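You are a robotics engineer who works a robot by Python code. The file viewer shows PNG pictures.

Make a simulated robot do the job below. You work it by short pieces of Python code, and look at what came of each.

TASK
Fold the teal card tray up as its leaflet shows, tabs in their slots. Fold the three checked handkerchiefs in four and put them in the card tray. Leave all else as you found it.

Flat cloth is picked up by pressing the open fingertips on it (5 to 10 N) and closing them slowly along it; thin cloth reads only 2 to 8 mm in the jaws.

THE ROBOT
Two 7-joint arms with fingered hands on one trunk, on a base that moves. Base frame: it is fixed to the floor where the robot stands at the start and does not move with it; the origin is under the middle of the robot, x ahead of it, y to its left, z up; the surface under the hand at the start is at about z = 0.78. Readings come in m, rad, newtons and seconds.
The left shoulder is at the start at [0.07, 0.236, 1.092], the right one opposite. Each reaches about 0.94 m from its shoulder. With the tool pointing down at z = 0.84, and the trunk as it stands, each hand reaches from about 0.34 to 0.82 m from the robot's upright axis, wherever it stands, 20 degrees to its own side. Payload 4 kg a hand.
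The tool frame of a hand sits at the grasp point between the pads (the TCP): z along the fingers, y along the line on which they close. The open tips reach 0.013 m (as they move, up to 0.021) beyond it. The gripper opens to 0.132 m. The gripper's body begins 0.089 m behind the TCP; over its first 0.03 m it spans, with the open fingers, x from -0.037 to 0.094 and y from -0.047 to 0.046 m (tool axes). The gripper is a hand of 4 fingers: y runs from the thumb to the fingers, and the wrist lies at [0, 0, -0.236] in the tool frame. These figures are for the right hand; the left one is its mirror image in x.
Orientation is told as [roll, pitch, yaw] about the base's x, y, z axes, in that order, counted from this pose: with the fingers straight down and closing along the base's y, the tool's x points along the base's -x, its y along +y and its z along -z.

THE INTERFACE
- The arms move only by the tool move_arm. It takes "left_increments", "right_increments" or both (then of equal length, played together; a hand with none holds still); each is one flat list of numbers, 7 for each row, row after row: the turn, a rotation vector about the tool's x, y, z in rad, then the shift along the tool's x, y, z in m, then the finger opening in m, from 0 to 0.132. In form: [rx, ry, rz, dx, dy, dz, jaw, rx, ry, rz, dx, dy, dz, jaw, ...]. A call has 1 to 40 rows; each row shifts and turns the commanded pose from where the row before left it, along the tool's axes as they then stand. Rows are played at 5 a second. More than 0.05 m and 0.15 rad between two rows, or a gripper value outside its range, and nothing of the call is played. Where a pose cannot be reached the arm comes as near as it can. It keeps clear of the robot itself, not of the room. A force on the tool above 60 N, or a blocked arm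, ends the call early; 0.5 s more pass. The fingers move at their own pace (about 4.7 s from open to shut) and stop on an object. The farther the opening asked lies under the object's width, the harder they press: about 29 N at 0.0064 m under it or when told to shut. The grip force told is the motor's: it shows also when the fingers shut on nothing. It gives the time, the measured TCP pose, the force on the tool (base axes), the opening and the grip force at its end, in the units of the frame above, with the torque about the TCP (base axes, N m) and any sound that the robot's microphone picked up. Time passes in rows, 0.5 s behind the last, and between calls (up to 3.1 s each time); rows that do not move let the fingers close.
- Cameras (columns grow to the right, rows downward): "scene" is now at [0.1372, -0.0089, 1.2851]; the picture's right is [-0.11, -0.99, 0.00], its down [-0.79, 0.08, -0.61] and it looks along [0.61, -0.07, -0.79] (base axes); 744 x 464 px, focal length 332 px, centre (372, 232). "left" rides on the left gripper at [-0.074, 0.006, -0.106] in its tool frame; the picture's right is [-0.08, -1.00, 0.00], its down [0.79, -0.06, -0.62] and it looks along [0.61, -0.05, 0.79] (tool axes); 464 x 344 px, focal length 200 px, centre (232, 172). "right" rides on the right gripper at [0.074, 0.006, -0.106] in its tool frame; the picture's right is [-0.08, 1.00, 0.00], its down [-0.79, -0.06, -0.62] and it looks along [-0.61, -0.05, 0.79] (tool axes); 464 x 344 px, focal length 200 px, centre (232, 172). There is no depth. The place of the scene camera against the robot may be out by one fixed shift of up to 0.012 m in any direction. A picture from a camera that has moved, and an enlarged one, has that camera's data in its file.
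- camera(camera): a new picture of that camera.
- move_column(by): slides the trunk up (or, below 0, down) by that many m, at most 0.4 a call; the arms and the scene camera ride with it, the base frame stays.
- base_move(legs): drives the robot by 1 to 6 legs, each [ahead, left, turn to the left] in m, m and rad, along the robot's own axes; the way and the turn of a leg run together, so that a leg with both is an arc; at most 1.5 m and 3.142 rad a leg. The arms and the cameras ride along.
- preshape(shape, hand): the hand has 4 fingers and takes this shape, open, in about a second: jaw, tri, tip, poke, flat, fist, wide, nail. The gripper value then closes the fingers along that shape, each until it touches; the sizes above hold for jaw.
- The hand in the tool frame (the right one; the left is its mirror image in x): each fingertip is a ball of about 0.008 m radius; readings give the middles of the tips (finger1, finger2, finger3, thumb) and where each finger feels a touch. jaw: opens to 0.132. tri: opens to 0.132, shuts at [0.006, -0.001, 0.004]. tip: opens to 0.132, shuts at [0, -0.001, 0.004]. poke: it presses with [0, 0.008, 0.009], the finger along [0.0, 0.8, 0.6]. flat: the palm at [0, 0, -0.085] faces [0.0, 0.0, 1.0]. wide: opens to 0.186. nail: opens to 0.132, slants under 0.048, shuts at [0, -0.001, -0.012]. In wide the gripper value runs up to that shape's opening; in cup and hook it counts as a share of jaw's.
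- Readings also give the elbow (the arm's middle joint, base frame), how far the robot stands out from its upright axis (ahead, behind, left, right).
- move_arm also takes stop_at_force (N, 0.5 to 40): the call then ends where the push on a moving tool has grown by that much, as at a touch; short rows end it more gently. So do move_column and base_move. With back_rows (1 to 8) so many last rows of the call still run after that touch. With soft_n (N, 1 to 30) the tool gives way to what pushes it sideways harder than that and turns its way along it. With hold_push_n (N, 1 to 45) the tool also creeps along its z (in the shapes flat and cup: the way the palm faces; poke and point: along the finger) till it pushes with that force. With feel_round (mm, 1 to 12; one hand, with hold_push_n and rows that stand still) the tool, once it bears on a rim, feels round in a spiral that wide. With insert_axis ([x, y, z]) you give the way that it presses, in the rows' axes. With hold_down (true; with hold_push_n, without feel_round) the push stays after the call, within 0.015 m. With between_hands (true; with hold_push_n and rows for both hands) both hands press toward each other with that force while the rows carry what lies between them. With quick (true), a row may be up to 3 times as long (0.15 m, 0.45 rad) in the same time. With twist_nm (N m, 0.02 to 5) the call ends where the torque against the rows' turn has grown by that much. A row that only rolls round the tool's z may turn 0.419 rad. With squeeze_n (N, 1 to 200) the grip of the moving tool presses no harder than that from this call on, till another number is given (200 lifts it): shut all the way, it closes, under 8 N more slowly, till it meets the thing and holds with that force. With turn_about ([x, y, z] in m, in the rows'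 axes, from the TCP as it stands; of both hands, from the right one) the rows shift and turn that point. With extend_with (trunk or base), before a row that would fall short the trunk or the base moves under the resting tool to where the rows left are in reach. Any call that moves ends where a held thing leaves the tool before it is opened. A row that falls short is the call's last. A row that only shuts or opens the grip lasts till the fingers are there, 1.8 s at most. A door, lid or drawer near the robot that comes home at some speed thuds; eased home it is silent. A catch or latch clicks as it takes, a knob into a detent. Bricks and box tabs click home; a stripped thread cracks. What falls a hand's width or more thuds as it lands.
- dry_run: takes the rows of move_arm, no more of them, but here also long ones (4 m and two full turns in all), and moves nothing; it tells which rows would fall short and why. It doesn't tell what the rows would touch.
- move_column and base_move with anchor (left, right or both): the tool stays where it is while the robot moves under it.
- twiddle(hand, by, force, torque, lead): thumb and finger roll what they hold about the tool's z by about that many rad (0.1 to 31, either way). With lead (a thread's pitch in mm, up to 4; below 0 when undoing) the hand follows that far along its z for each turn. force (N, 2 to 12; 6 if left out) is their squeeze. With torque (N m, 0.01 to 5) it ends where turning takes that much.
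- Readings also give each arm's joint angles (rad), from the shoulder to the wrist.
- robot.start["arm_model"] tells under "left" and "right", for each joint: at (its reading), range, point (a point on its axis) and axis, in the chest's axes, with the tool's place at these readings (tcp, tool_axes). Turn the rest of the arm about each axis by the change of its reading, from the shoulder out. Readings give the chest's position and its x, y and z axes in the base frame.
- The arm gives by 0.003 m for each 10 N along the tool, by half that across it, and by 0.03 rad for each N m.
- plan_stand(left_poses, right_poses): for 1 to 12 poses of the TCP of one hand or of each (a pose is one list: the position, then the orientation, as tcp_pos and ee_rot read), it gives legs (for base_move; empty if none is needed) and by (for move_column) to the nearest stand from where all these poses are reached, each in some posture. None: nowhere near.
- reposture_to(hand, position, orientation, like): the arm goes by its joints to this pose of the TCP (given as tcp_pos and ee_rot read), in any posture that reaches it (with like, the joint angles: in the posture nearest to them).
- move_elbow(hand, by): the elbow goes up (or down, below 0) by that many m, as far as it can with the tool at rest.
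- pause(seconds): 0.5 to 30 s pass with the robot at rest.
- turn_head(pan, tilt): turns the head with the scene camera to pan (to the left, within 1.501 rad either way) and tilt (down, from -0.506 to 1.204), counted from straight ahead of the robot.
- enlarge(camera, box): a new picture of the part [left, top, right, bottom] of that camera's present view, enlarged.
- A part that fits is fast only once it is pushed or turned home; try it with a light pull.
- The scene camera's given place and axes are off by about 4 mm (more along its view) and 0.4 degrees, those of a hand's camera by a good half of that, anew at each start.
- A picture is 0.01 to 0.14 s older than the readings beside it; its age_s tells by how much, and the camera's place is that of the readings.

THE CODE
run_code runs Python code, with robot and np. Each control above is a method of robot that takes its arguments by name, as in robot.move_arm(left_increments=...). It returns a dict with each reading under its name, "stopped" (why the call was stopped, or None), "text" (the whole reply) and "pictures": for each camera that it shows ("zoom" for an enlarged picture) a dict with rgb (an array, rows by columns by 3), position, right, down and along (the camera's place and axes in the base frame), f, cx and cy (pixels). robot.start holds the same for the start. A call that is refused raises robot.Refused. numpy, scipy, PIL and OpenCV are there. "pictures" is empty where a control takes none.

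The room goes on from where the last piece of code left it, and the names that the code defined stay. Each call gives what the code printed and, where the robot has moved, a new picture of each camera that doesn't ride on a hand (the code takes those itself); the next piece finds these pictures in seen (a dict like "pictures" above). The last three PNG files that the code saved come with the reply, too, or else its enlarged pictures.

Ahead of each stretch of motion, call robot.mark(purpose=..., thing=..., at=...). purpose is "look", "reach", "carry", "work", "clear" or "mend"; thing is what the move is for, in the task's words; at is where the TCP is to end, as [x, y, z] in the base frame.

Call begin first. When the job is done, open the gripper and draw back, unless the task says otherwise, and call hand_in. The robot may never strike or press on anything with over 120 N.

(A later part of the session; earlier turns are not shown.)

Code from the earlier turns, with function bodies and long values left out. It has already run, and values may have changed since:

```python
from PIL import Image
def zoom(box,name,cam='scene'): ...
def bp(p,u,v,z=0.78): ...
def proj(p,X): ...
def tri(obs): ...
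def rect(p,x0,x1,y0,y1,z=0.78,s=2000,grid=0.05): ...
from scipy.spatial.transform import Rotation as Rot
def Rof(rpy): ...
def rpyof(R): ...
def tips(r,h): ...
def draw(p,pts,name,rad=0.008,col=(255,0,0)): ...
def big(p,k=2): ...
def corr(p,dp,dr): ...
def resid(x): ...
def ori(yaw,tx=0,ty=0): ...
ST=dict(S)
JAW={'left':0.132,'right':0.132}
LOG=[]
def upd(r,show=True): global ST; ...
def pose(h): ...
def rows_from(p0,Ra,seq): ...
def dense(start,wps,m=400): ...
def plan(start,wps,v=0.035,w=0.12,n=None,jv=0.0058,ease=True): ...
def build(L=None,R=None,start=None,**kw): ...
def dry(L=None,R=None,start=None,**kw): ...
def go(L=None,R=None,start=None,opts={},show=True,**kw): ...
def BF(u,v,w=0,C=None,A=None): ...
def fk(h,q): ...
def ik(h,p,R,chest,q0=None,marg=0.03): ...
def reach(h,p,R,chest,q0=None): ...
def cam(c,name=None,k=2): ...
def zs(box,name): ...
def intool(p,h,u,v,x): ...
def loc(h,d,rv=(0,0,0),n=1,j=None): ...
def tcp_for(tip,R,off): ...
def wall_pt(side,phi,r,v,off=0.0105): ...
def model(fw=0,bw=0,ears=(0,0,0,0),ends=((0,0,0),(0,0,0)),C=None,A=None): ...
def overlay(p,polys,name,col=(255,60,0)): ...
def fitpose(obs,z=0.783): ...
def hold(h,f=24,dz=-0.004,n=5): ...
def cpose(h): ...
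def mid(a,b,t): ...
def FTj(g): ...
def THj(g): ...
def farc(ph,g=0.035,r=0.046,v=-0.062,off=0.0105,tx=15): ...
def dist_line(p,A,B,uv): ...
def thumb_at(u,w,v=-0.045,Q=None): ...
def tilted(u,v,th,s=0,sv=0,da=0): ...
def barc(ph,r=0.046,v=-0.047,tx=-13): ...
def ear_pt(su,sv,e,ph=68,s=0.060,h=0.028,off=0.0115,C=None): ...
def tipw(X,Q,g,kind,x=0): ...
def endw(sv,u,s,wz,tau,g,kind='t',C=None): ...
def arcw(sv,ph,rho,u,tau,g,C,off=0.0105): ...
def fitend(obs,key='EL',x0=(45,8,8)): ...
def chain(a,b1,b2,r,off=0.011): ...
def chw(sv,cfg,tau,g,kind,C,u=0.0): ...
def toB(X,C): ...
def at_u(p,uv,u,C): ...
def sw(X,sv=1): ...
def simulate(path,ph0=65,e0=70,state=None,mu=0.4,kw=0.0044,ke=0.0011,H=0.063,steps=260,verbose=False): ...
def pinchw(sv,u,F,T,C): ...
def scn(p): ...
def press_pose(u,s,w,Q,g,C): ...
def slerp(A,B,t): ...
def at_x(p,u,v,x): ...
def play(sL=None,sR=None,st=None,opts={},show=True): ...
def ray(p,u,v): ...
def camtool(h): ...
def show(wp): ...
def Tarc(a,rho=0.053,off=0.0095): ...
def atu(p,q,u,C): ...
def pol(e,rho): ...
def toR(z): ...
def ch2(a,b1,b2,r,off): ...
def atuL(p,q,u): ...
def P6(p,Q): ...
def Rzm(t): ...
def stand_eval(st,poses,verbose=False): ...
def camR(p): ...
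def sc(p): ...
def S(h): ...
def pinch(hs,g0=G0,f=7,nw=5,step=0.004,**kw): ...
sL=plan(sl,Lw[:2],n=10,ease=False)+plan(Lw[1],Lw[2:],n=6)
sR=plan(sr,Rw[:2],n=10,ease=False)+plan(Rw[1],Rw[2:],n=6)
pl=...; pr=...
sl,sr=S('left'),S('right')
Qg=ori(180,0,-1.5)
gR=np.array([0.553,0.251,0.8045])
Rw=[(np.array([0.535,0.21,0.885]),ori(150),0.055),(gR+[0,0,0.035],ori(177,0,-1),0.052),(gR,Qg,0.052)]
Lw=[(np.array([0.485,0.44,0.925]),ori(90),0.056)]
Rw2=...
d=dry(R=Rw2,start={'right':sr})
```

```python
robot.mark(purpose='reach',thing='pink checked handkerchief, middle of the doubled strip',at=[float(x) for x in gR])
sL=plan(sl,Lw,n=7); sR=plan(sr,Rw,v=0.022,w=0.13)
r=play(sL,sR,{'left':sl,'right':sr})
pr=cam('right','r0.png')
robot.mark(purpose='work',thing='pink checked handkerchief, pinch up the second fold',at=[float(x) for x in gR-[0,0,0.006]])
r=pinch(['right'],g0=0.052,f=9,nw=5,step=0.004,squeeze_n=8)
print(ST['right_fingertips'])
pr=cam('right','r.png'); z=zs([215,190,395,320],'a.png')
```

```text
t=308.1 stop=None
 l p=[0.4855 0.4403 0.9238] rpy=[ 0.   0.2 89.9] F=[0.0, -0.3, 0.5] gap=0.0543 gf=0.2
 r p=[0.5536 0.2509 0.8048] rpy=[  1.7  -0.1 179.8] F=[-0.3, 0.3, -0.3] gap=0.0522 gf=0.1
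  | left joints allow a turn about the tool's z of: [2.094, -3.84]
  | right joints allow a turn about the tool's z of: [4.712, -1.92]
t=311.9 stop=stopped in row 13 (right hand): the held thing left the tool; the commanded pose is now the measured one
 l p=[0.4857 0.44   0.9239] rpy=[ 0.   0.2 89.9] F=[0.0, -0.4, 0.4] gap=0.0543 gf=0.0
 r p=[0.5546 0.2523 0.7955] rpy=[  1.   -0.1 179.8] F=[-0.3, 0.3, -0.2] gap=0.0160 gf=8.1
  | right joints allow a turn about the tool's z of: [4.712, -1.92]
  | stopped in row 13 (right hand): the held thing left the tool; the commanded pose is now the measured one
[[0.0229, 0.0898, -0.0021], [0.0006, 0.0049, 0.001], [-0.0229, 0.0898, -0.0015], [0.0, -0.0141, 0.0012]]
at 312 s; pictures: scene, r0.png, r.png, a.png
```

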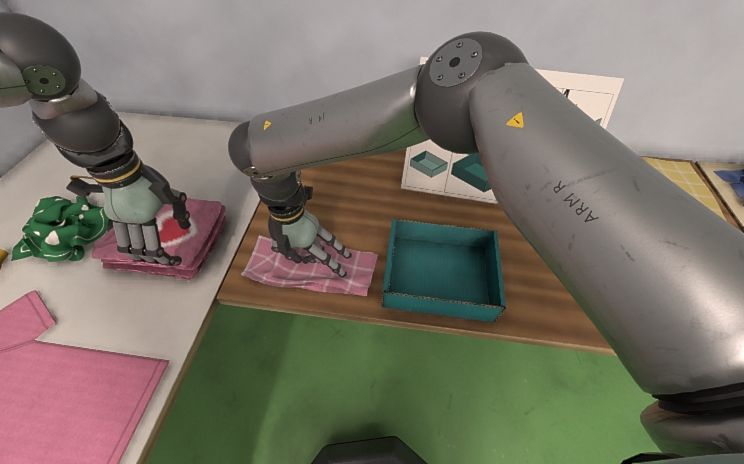

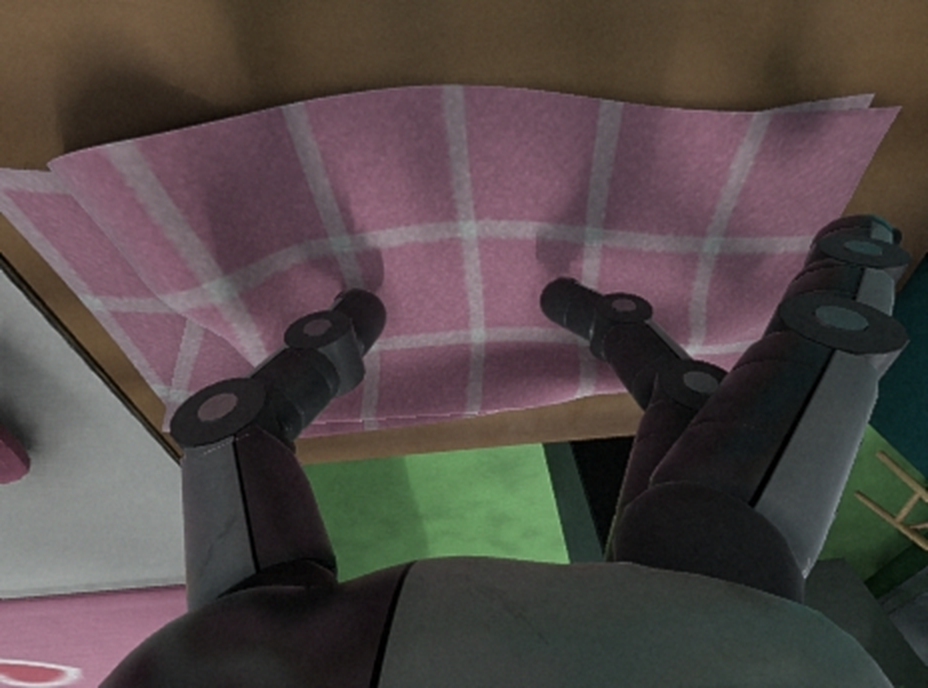

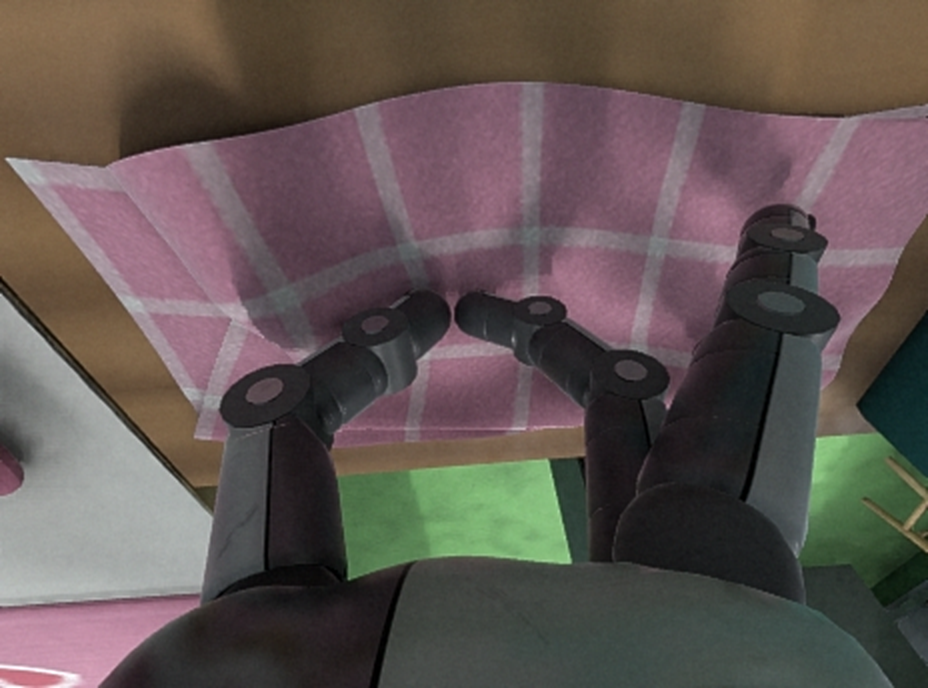

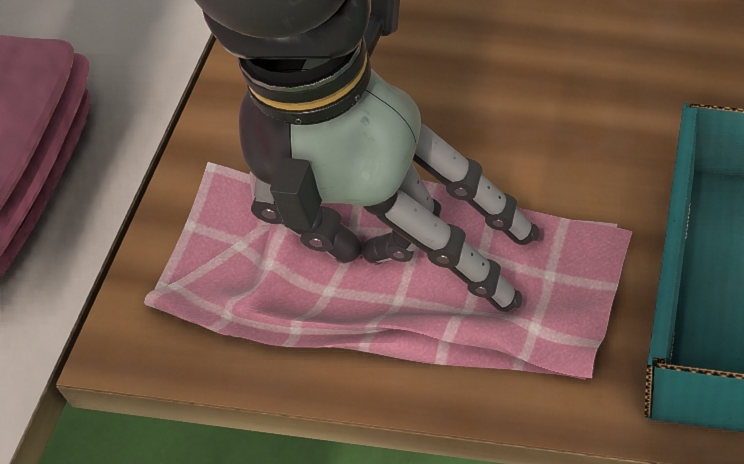

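```python
for n,q in [('mid stripe',(535,237)),('mid stripe far',(532,85)),('left corner',(7,158)),('near',(530,428))]: print(n,bp(pr,*q,0.787))
ym=bp(pr,535,237,0.787)[1]+0.004
pRc,RRc=pose('right')[:2]
G2=0.064; Qg=ori(180,0,0.2)
gR=np.array([0.556,ym,0.8005]); print(gR)
robot.mark(purpose='mend',thing='pink checked handkerchief, pinch the strip anew',at=[float(x) for x in gR])
s0=(pRc+[0,0,0.014],RRc,0.012)
sR=[(pRc+[0,0,0.008],RRc,0.008),s0]+plan(s0,[(gR+[0,0.003,0.011],Qg,0.056),(gR+[0,0,0.006],Qg,G2),(gR,Qg,G2)],ease=False,v=0.006)
r=play(None,sR,{'right':(pRc,RRc,0.008)},show=False)
r=robot.move_arm(right_increments=[0,0,0,0,0,0,G2]*5,hold_push_n=12); upd(r); print(ST['right_fingertips'])
pr=cam('right','r.png')
```

```text
mid stripe [0.5769 0.2288 0.787 ]
mid stripe far [0.616  0.2306 0.787 ]
left corner [0.6112 0.3683 0.787 ]
near [0.4887 0.2286 0.787 ]
[0.556  0.2328 0.8005]
t=316.4 stop=None
 l p=[0.4851 0.44   0.9239] rpy=[ 0.   0.2 89.9] F=[0.1, -0.2, 0.9] gap=0.0543 gf=0.1
 r p=[0.5559 0.2337 0.7967] rpy=[  0.    0.2 179.8] F=[-0.9, -0.4, 12.0] gap=0.0636 gf=0.1
  | right_touch: [-, -, -, [-0.0024, -0.0463, 0.0146]]
  | right joints allow a turn about the tool's z of: [4.712, -1.92]
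[[0.0221, 0.1024, -0.0129], [0.0, 0.0395, 0.0054], [-0.0225, 0.1029, -0.0122], [-0.0002, -0.0404, 0.0033]]
at 316 s; pictures: scene, r.png
```

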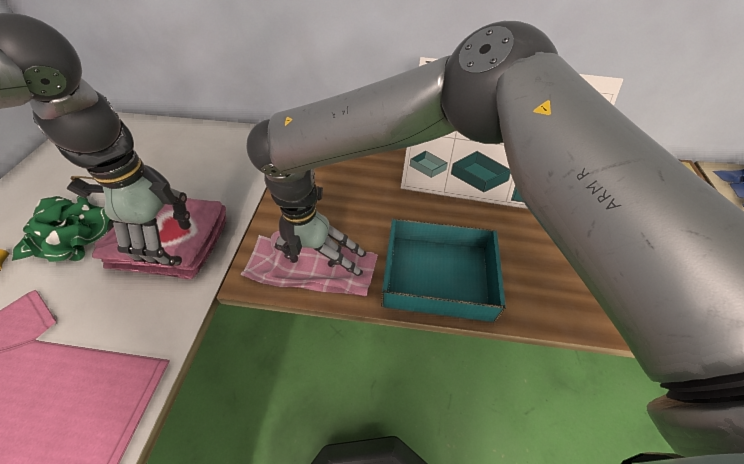

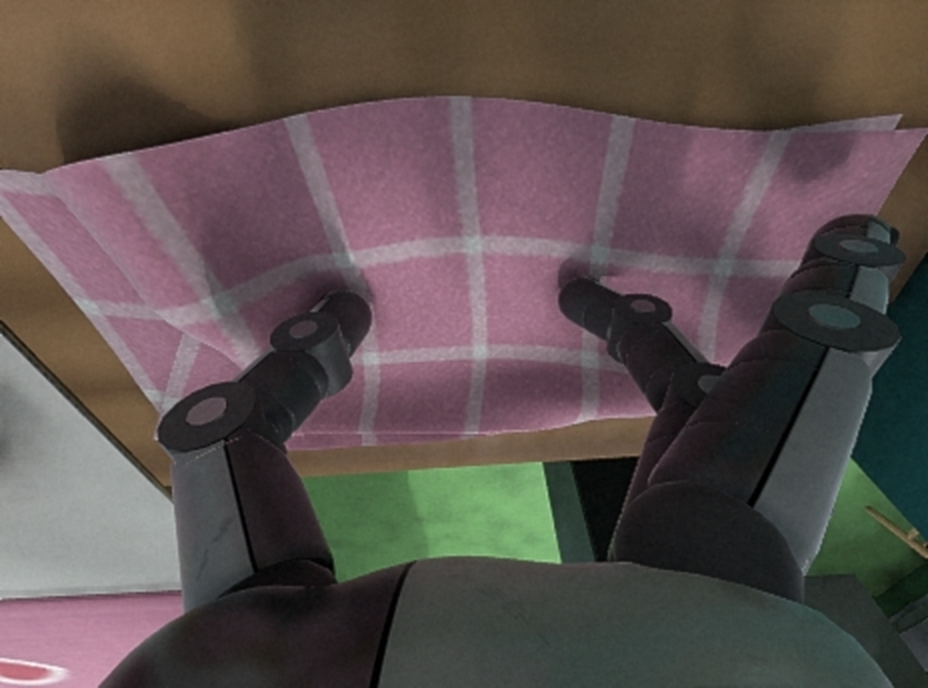

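```python
print(ST['right_torque'],ST['right_force'])
print(type(LOG),len(LOG))
for e in LOG[-14:]:
    try: print(e.get('time'),e.get('right_tcp_pos'),e.get('right_force'),e.get('right_torque'),e.get('right_finger_gap'))
    except Exception as ex: print(e)
zoom([240,115,350,195],'a.png','right'); z=zs([270,225,380,295],'b.png')
```

```text
[-0.31, -0.03, -0.01] [-0.9, -0.4, 12.0]
<class 'list'> 122
271.6 [0.6142, 0.1559, 0.8327] [-0.3, 0.3, -0.2] [-0.05, -0.07, 0.0] 0.0
272.5 [0.6142, 0.1559, 0.8327] [-0.2, 0.5, -0.2] [-0.09, -0.04, 0.0] 0.132
276.6 [0.6217, 0.1662, 0.8025] [-0.6, 0.3, -0.1] [-0.04, -0.1, 0.0] 0.0381
280.7 [0.6221, 0.1666, 0.796] [-0.5, 0.0, 5.0] [0.05, 0.12, -0.01] 0.0936
284.0 [0.6039, 0.1619, 0.7998] [-0.4, 0.2, -0.1] [-0.03, -0.06, 0.0] 0.0482
290.1 [0.6055, 0.1622, 0.7957] [2.1, 0.2, 8.0] [0.0, -0.14, -0.01] 0.0091
293.4 [0.6295, 0.1557, 0.9025] [-0.5, 0.5, -0.1] [-0.08, -0.09, -0.01] 0.0086
298.6 [0.5191, 0.1569, 0.8277] [3.0, -5.6, 43.9] [-0.2, 2.48, 0.28] 0.0086
299.5 [0.5181, 0.1571, 0.8341] [-0.3, 0.0, -0.1] [-0.03, -0.04, 0.01] 0.0086
304.0 [0.5002, 0.1343, 0.9141] [-0.6, 0.6, -0.2] [-0.11, -0.1, -0.02] 0.0591
308.1 [0.5536, 0.2509, 0.8048] [-0.3, 0.3, -0.3] [-0.06, -0.05, 0.0] 0.0522
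311.9 [0.5546, 0.2523, 0.7955] [-0.3, 0.3, -0.2] [-0.04, -0.05, 0.0] 0.016
314.9 [0.5557, 0.2327, 0.8004] [-0.3, 0.4, 0.0] [-0.07, -0.05, 0.0] 0.0621
316.4 [0.5559, 0.2337, 0.7967] [-0.9, -0.4, 12.0] [-0.31, -0.03, -0.01] 0.0636
at 316 s; pictures: a.png, b.png
```

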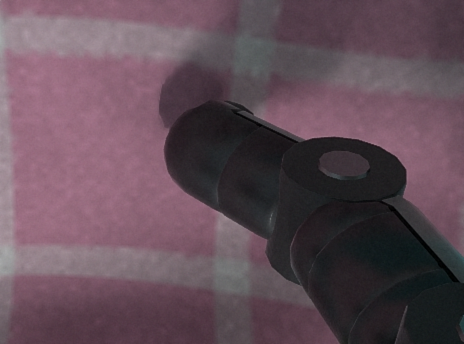

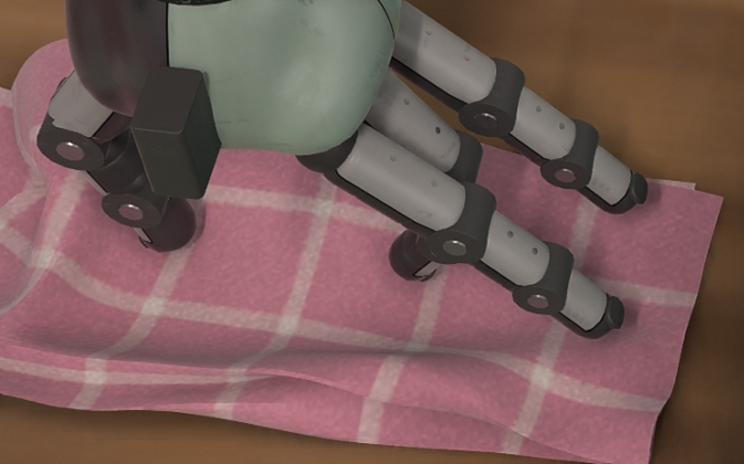

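```python
def closerows(h,yaw,gs,tilts,dz=0.0):
    # tilt>0: thumb lower
    R0_=cpose(h)[1]; rows=[]; prev=tilts[0]
    for g_,t_ in zip(gs,tilts[1:]):
        rows+= [float(np.radians(t_-prev))*SG,0,0,0,0,dz,float(g_)]; prev=t_
    return rows
# sign: rotation about tool x that lowers the thumb (thumb at -y, lowering = +z in tool frame)
v=Rot.from_rotvec([0.01,0,0]).apply([0,-0.04,0]); SG=1.0 if v[2]>0 else -1.0; print(SG)
gs=[G2,G2]+list(np.arange(0.060,0.0359,-0.004)); tl=[0,0.5,0.9]+list(np.linspace(0.95,1.3,len(gs)-2))
r=robot.move_arm(right_increments=closerows('right',180,gs,tl),hold_push_n=12); JAW['right']=gs[-1]; upd(r); print(ST['right_fingertips'],ST['right_torque'])
pr=cam('right','r.png'); z=zs([240,215,380,305],'b.png')
```

```text
-1.0
t=318.9 stop=None
 l p=[0.4852 0.4404 0.9237] rpy=[ 0.   0.2 89.9] F=[0.0, -0.4, 0.6] gap=0.0543 gf=0.1
 r p=[0.5563 0.2371 0.7954] rpy=[  -0.2    0.2 -180. ] F=[0.0, 5.0, 10.4] gap=0.0347 gf=6.8
  | right_touch: [-, -, -, [-0.0006, -0.0333, 0.0129]]
  | right joints allow a turn about the tool's z of: [4.712, -1.92]
[[0.0232, 0.0953, -0.0061], [0.0003, 0.0125, 0.0025], [-0.0232, 0.095, -0.0064], [0.0007, -0.0301, 0.0025]] [0.31, -0.04, -0.01]
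at 320 s; pictures: scene, r.png, b.png
```

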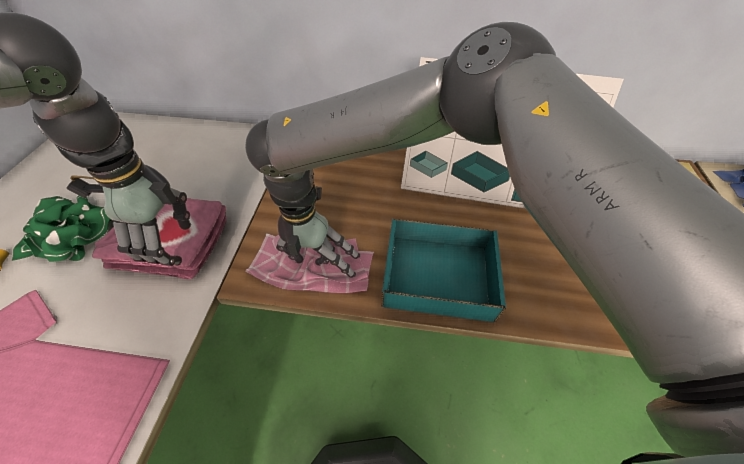

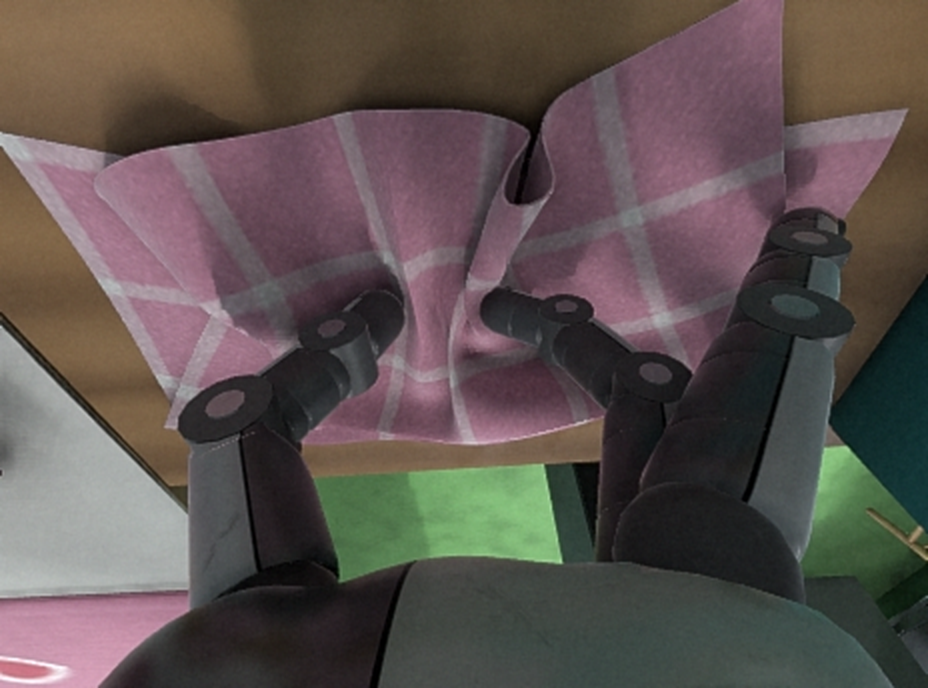

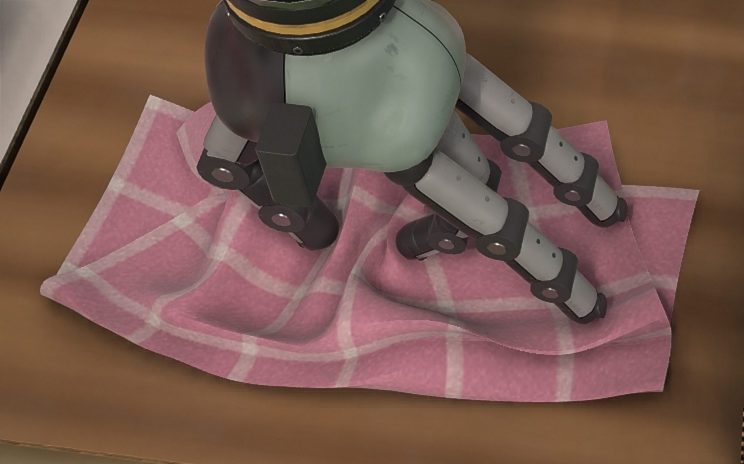

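```python
zr=zoom([215,30,315,120],'a.png','right')
im=np.asarray(zr['rgb']).astype(float); Image.fromarray(np.clip((im/255)**0.5*300,0,255).astype(np.uint8)).resize((928,688)).save('a.png')
Image.fromarray(rect(pr,0.46,0.68,0.07,0.40,z=0.785,s=2800,grid=0.02)).save('b.png')
```

```text
at 320 s; pictures: a.png, b.png
```

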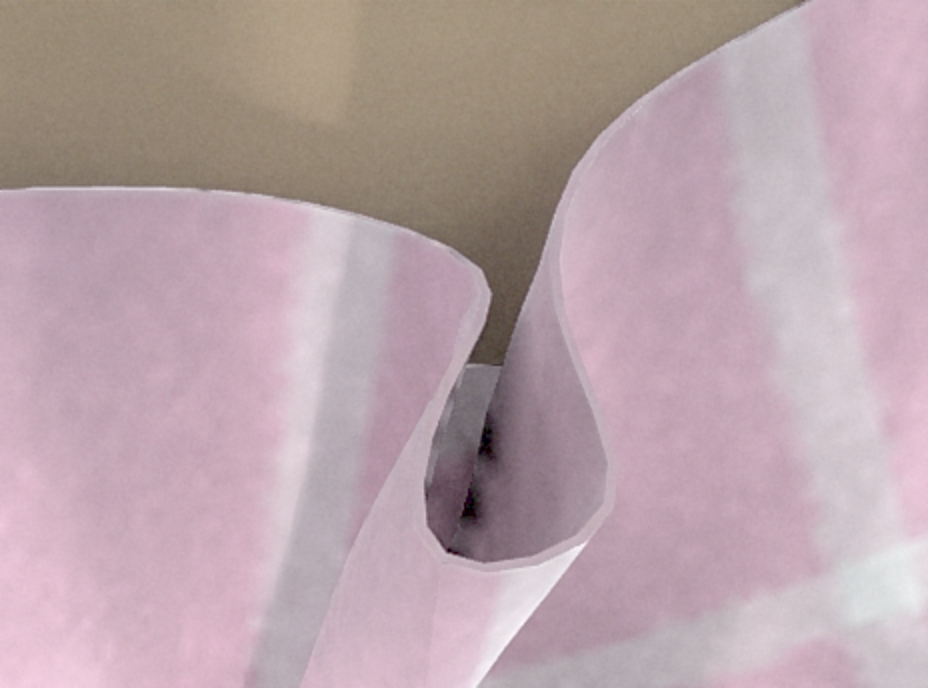

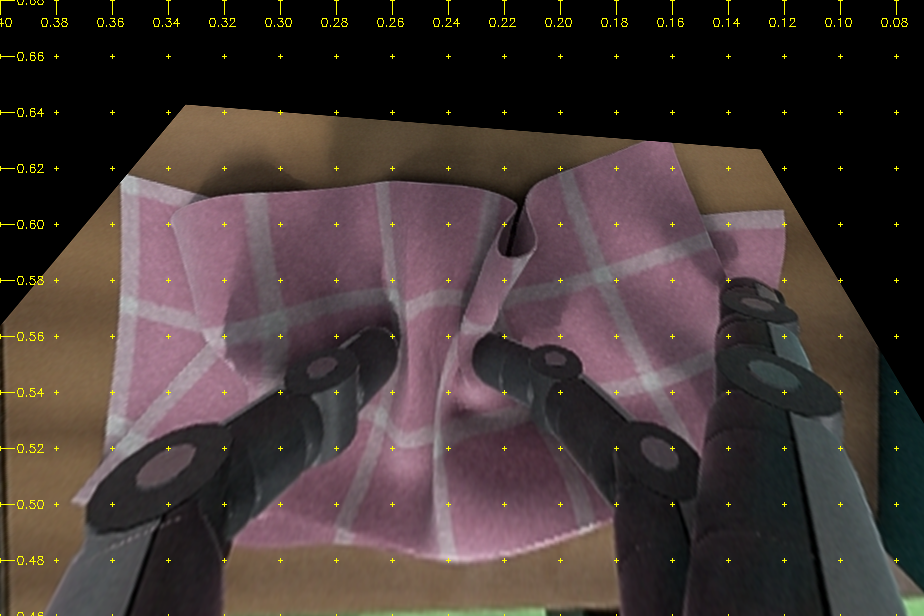

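```python
gs=list(np.arange(0.031,0.0,-0.004))+[0.0,0.0]; tl=[1.3]+list(np.linspace(1.35,1.8,len(gs)))
r=robot.move_arm(right_increments=closerows('right',180,gs,tl,dz=0.0001),hold_push_n=8,squeeze_n=11); JAW['right']=0.0; upd(r); print(ST['right_fingertips'],ST['right_torque'])
pr=cam('right','r.png'); z=zs([240,215,380,305],'b.png')
Image.fromarray(rect(pr,0.46,0.68,0.07,0.40,z=0.785,s=2800,grid=0.02)).save('c.png')
```

```text
t=323.4 stop=None
 l p=[0.4852 0.4402 0.9239] rpy=[ 0.   0.2 89.9] F=[0.0, -0.5, 0.7] gap=0.0543 gf=0.1
 r p=[0.5565 0.2357 0.7951] rpy=[  0.9   0.3 179.9] F=[0.1, 2.8, 7.8] gap=0.0106 gf=10.6
  | right_touch: [-, -, -, [-0.0013, -0.0143, 0.013]]
  | right joints allow a turn about the tool's z of: [4.712, -1.92]
[[0.0233, 0.0845, 0.0017], [0.0001, 0.0037, 0.0022], [-0.0224, 0.0803, 0.0028], [-0.0003, -0.0147, 0.002]] [0.11, -0.04, -0.01]
at 323 s; pictures: scene, r.png, b.png, c.png
```

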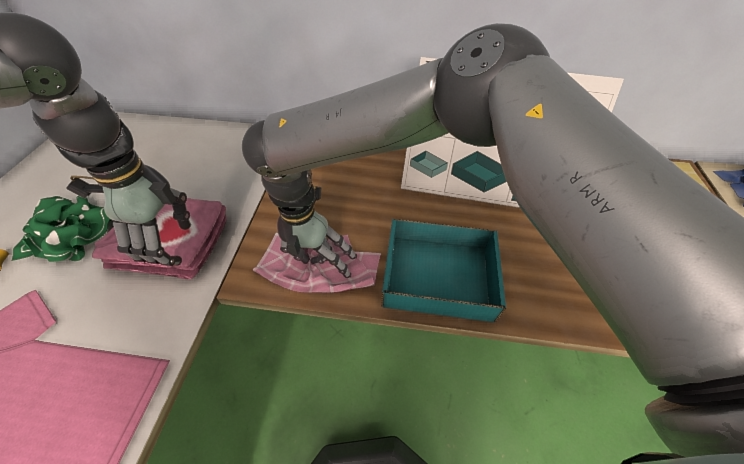

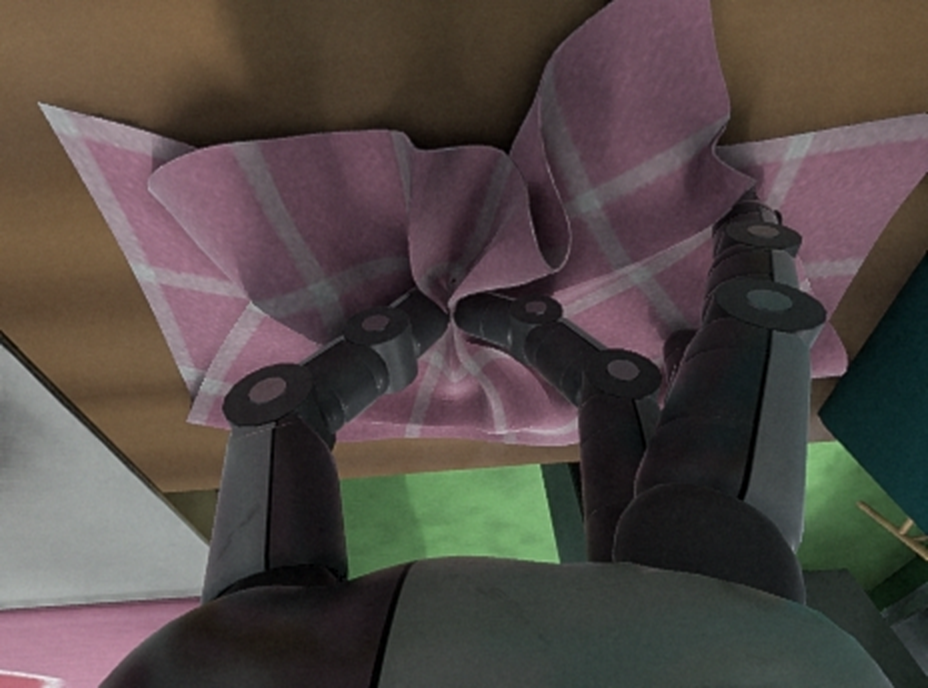

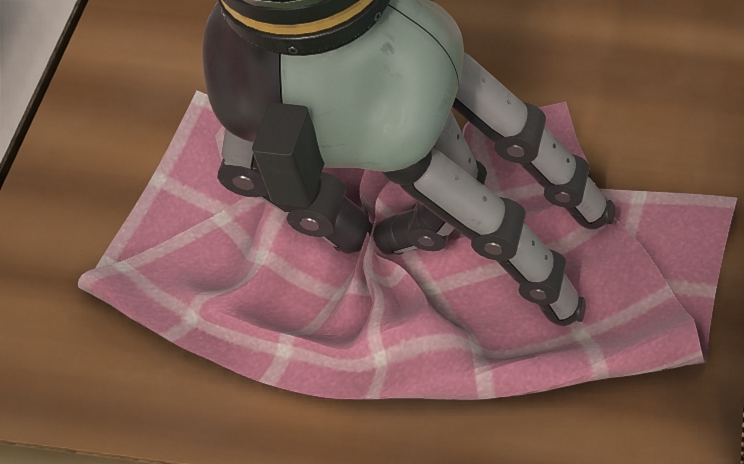

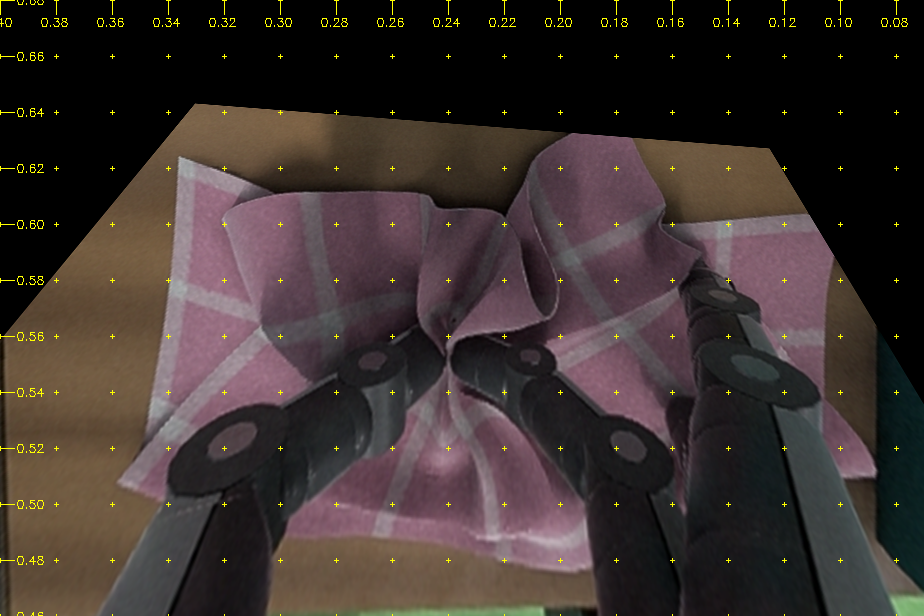

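```python
sr=S('right')
robot.mark(purpose='work',thing='pink checked handkerchief, second fold',at=[0.556,0.235,0.84])
r=go(R=[(np.array([0.556,0.235,0.84]),ori(180),0.0)],start={'right':sr},v=0.009,opts={'squeeze_n':9}); print(ST['right_fingertips'])
pr=cam('right','r.png'); z=zs([230,200,390,310],'b.png'); pl=cam('left','l.png')
```

```text
t=325.4 stop=None
 l p=[0.4854 0.4403 0.9238] rpy=[ 0.   0.2 89.9] F=[-0.1, -0.2, 0.5] gap=0.0543 gf=0.0
 r p=[0.5554 0.2336 0.8398] rpy=[   0.7   -0.4 -180. ] F=[-0.3, 0.3, 0.0] gap=0.0086 gf=8.6
  | right joints allow a turn about the tool's z of: [4.538, -1.92]
[[0.0235, 0.079, 0.004], [-0.0004, 0.0036, 0.003], [-0.0235, 0.0783, 0.0039], [-0.0003, -0.0147, 0.002]]
at 326 s; pictures: scene, r.png, b.png, l.png
```

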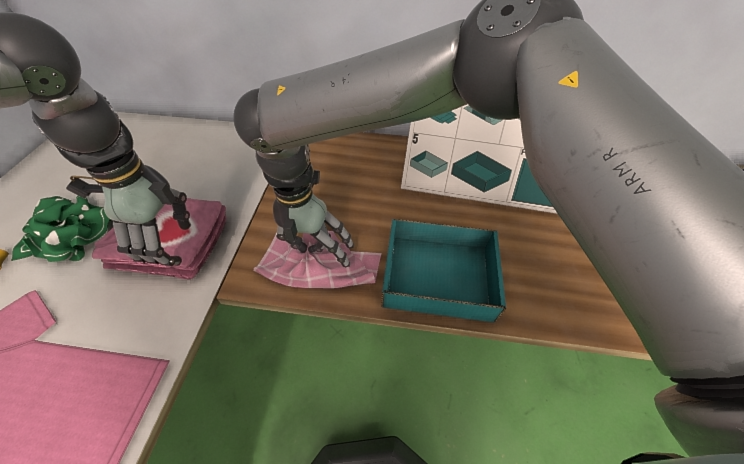

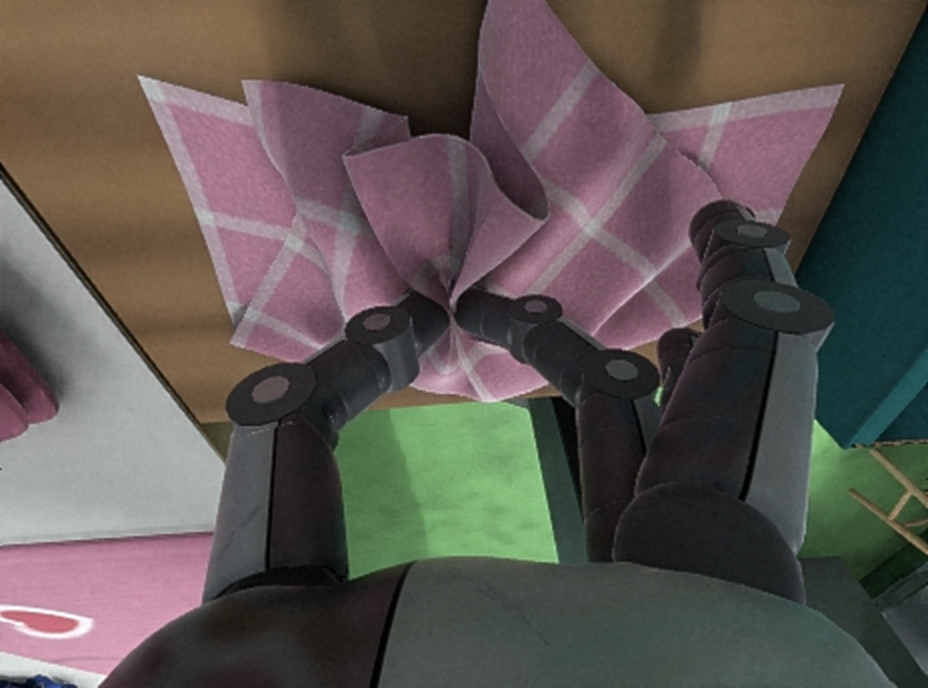

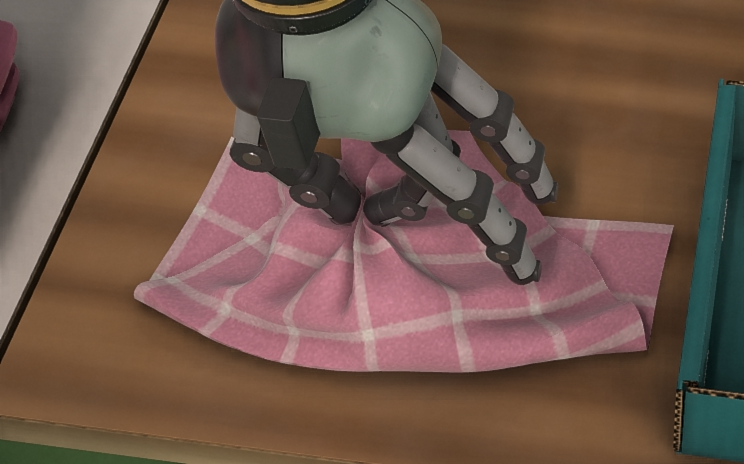

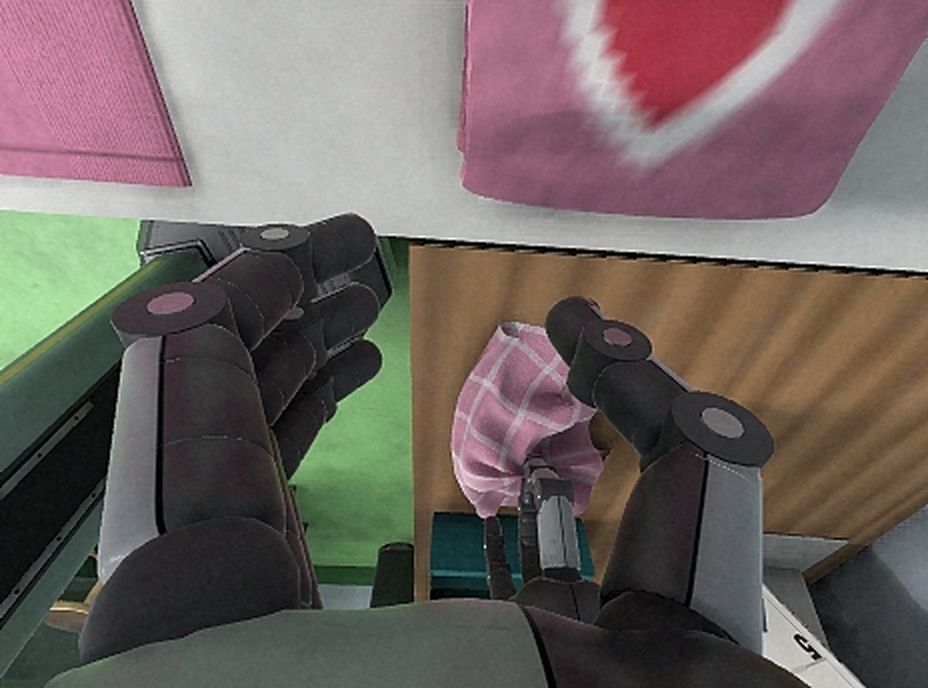

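```python
sr=S('right'); sl=S('left')
robot.mark(purpose='mend',thing='pink checked handkerchief, bare the lower corners',at=[0.49,0.225,0.83])
Rw=[(np.array([0.525,0.230,0.84]),ori(180),0.0),(np.array([0.492,0.226,0.828]),ori(180),0.0)]
d=dry(R=Rw+[(np.array([0.492,0.226,0.835]),ori(180),0.04),(np.array([0.53,0.16,0.90]),ori(120),0.04),(np.array([0.57,0.125,0.885]),ori(90),0.04)],start={'right':sr})
```

```text
24 rows: every row is in reach
right fingertips at the last pose, as now bent (base frame): [[0.492, 0.102, 0.88], [0.566, 0.125, 0.881], [0.492, 0.148, 0.88], [0.584, 0.125, 0.882]]
at 326 s; pictures: scene
```

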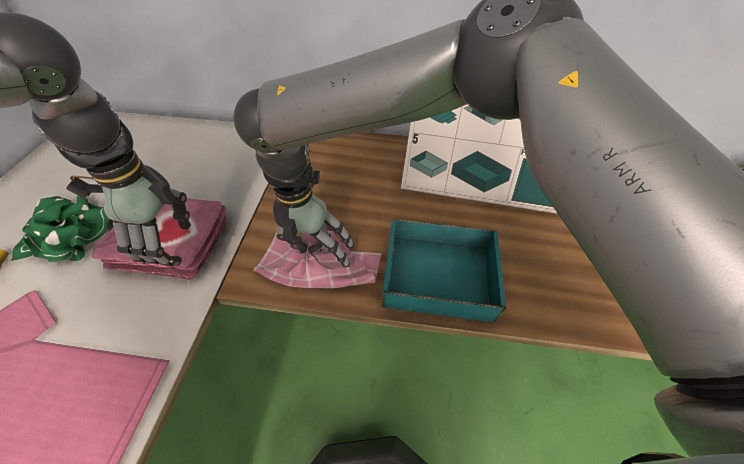

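```python
sR=plan(sr,Rw,v=0.014)
a=(np.array([0.492,0.226,0.832]),ori(180),0.036)
sR+=plan(Rw[-1],[a],ease=False)
sR+=plan(a,[(np.array([0.497,0.220,0.875]),ori(170),0.04),(np.array([0.535,0.165,0.90]),ori(125),0.04),(np.array([0.57,0.125,0.885]),ori(90),0.04)],w=0.13)
r=play(None,sR,{'right':sr})
r=robot.preshape(shape='tip',hand='left'); upd(r,False); JAW['left']=0.132
sl=S('left')
r=go(L=[(np.array([0.585,0.325,0.885]),ori(90),0.075)],start={'left':sl},jv=0.0062)
pr=cam('right','r.png'); pl=cam('left','l.png')
Image.fromarray(np.hstack([rect(pl,0.44,0.68,0.07,0.40,z=0.7835,s=2200,grid=0.02),rect(pr,0.44,0.68,0.07,0.40,z=0.7845,s=2200,grid=0.02)])).save('c.png')
```

```text
t=332.8 stop=None
 l p=[0.4856 0.4402 0.9238] rpy=[ 0.   0.2 89.9] F=[0.1, -0.5, 0.7] gap=0.0543 gf=0.0
 r p=[0.5707 0.1249 0.8842] rpy=[ 0.   0.  90.1] F=[-0.3, 0.4, 0.0] gap=0.0401 gf=0.0
  | right joints allow a turn about the tool's z of: [2.967, -3.316]
t=337.2 stop=None
 l p=[0.5846 0.3248 0.885 ] rpy=[ 0.   0.2 89.9] F=[-0.3, -0.3, 0.5] gap=0.0754 gf=0.1
 r p=[0.5701 0.1243 0.8843] rpy=[ 0.1 -0.1 90.1] F=[-0.5, 0.6, 0.3] gap=0.0401 gf=0.1
  | left joints allow a turn about the tool's z of: [2.443, -3.84]
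at 337 s; pictures: scene, r.png, l.png, c.png
```

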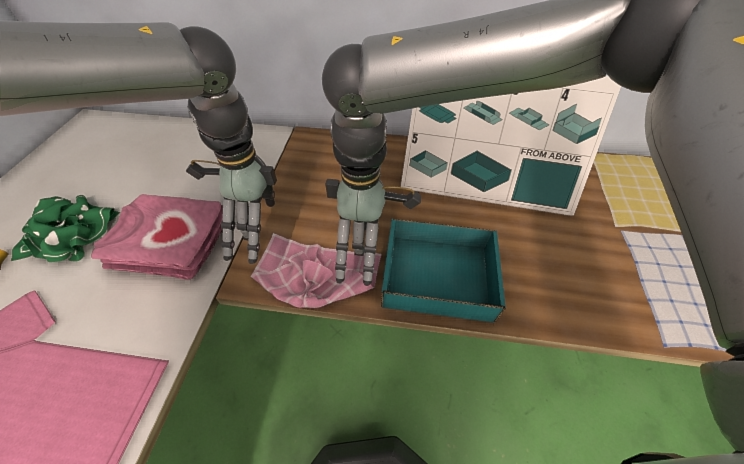

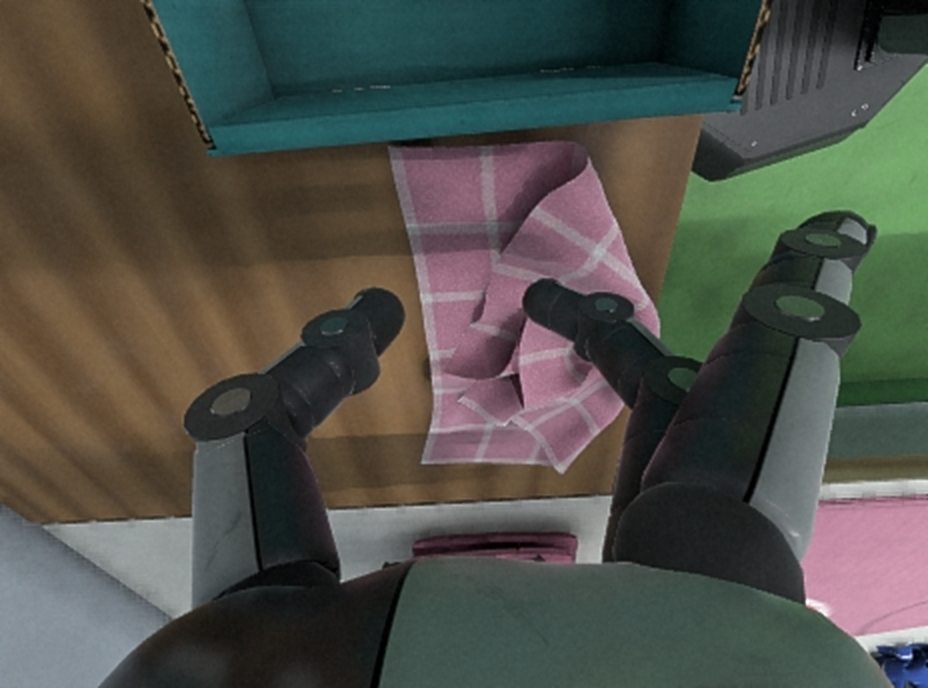

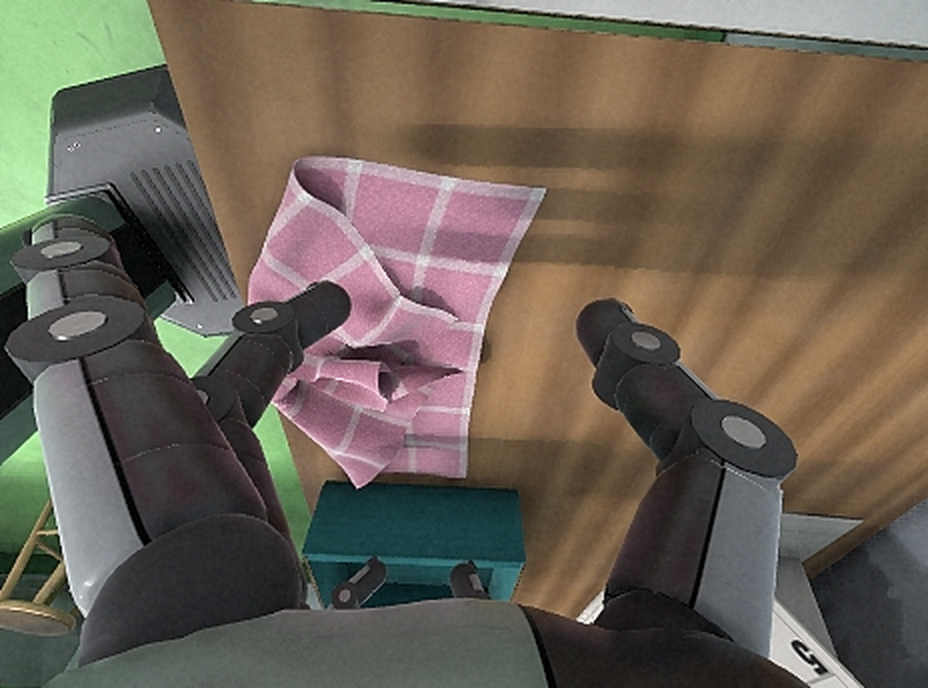

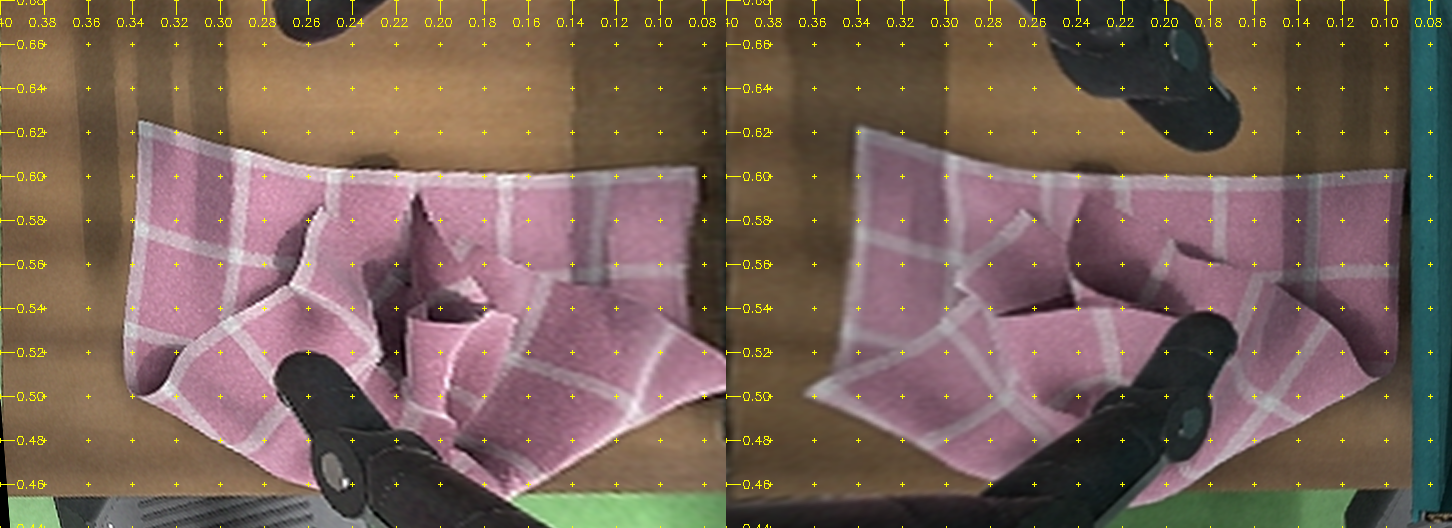

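```python
sl,sr=S('left'),S('right')
G3=0.036; Qg=ori(90,-1.0,0)
gL=np.array([0.5845,0.315,0.7995]); gR=np.array([0.566,0.118,0.8005])
robot.mark(purpose='mend',thing='pink checked handkerchief, take its two corners',at=[float(x) for x in gL])
r=go(L=[(gL+[0,0,0.025],Qg,0.044),(gL,Qg,G3)],R=[(gR+[0,0,0.025],Qg,G3),(gR,Qg,G3)],start={'left':sl,'right':sr},v=0.018,jv=0.005,show=False)
def press(hs,f,n=5):
    r=robot.move_arm(**{h+'_increments':[0,0,0,0,0,0,float(JAW[h])]*n for h in hs},hold_push_n=f); upd(r)
    for h in hs: print(h,ST[h+'_torque'],ST[h+'_fingertips'][1],ST[h+'_fingertips'][3])
    return r
print(ST['left_torque'],ST['right_torque'])
r=press(['left','right'],8,4)
pr=cam('right','r.png'); pl=cam('left','l.png')
```

```text
[0.05, -0.03, -0.01] [-0.07, -0.07, 0.01]
t=341.4 stop=None
 l p=[0.5853 0.3159 0.7962] rpy=[ 0.5 -0.5 89.9] F=[-0.1, 0.0, 7.3] gap=0.0363 gf=0.0
 r p=[0.5673 0.1193 0.7972] rpy=[ 0.1 -0.1 90. ] F=[1.0, 0.2, 8.6] gap=0.0367 gf=0.0
  | left_touch: [-, -, -, [0.0049, -0.0297, 0.0135]]
  | left joints allow a turn about the tool's z of: [2.443, -3.84]
  | right joints allow a turn about the tool's z of: [2.967, -3.316]
left [0.06, -0.09, 0.01] [0.0005, 0.0257, 0.005] [0.0009, -0.0264, 0.0037]
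right [-0.12, -0.25, -0.01] [0.0005, 0.0259, 0.005] [0.0004, -0.0276, 0.0043]
at 341 s; pictures: scene, r.png, l.png
```

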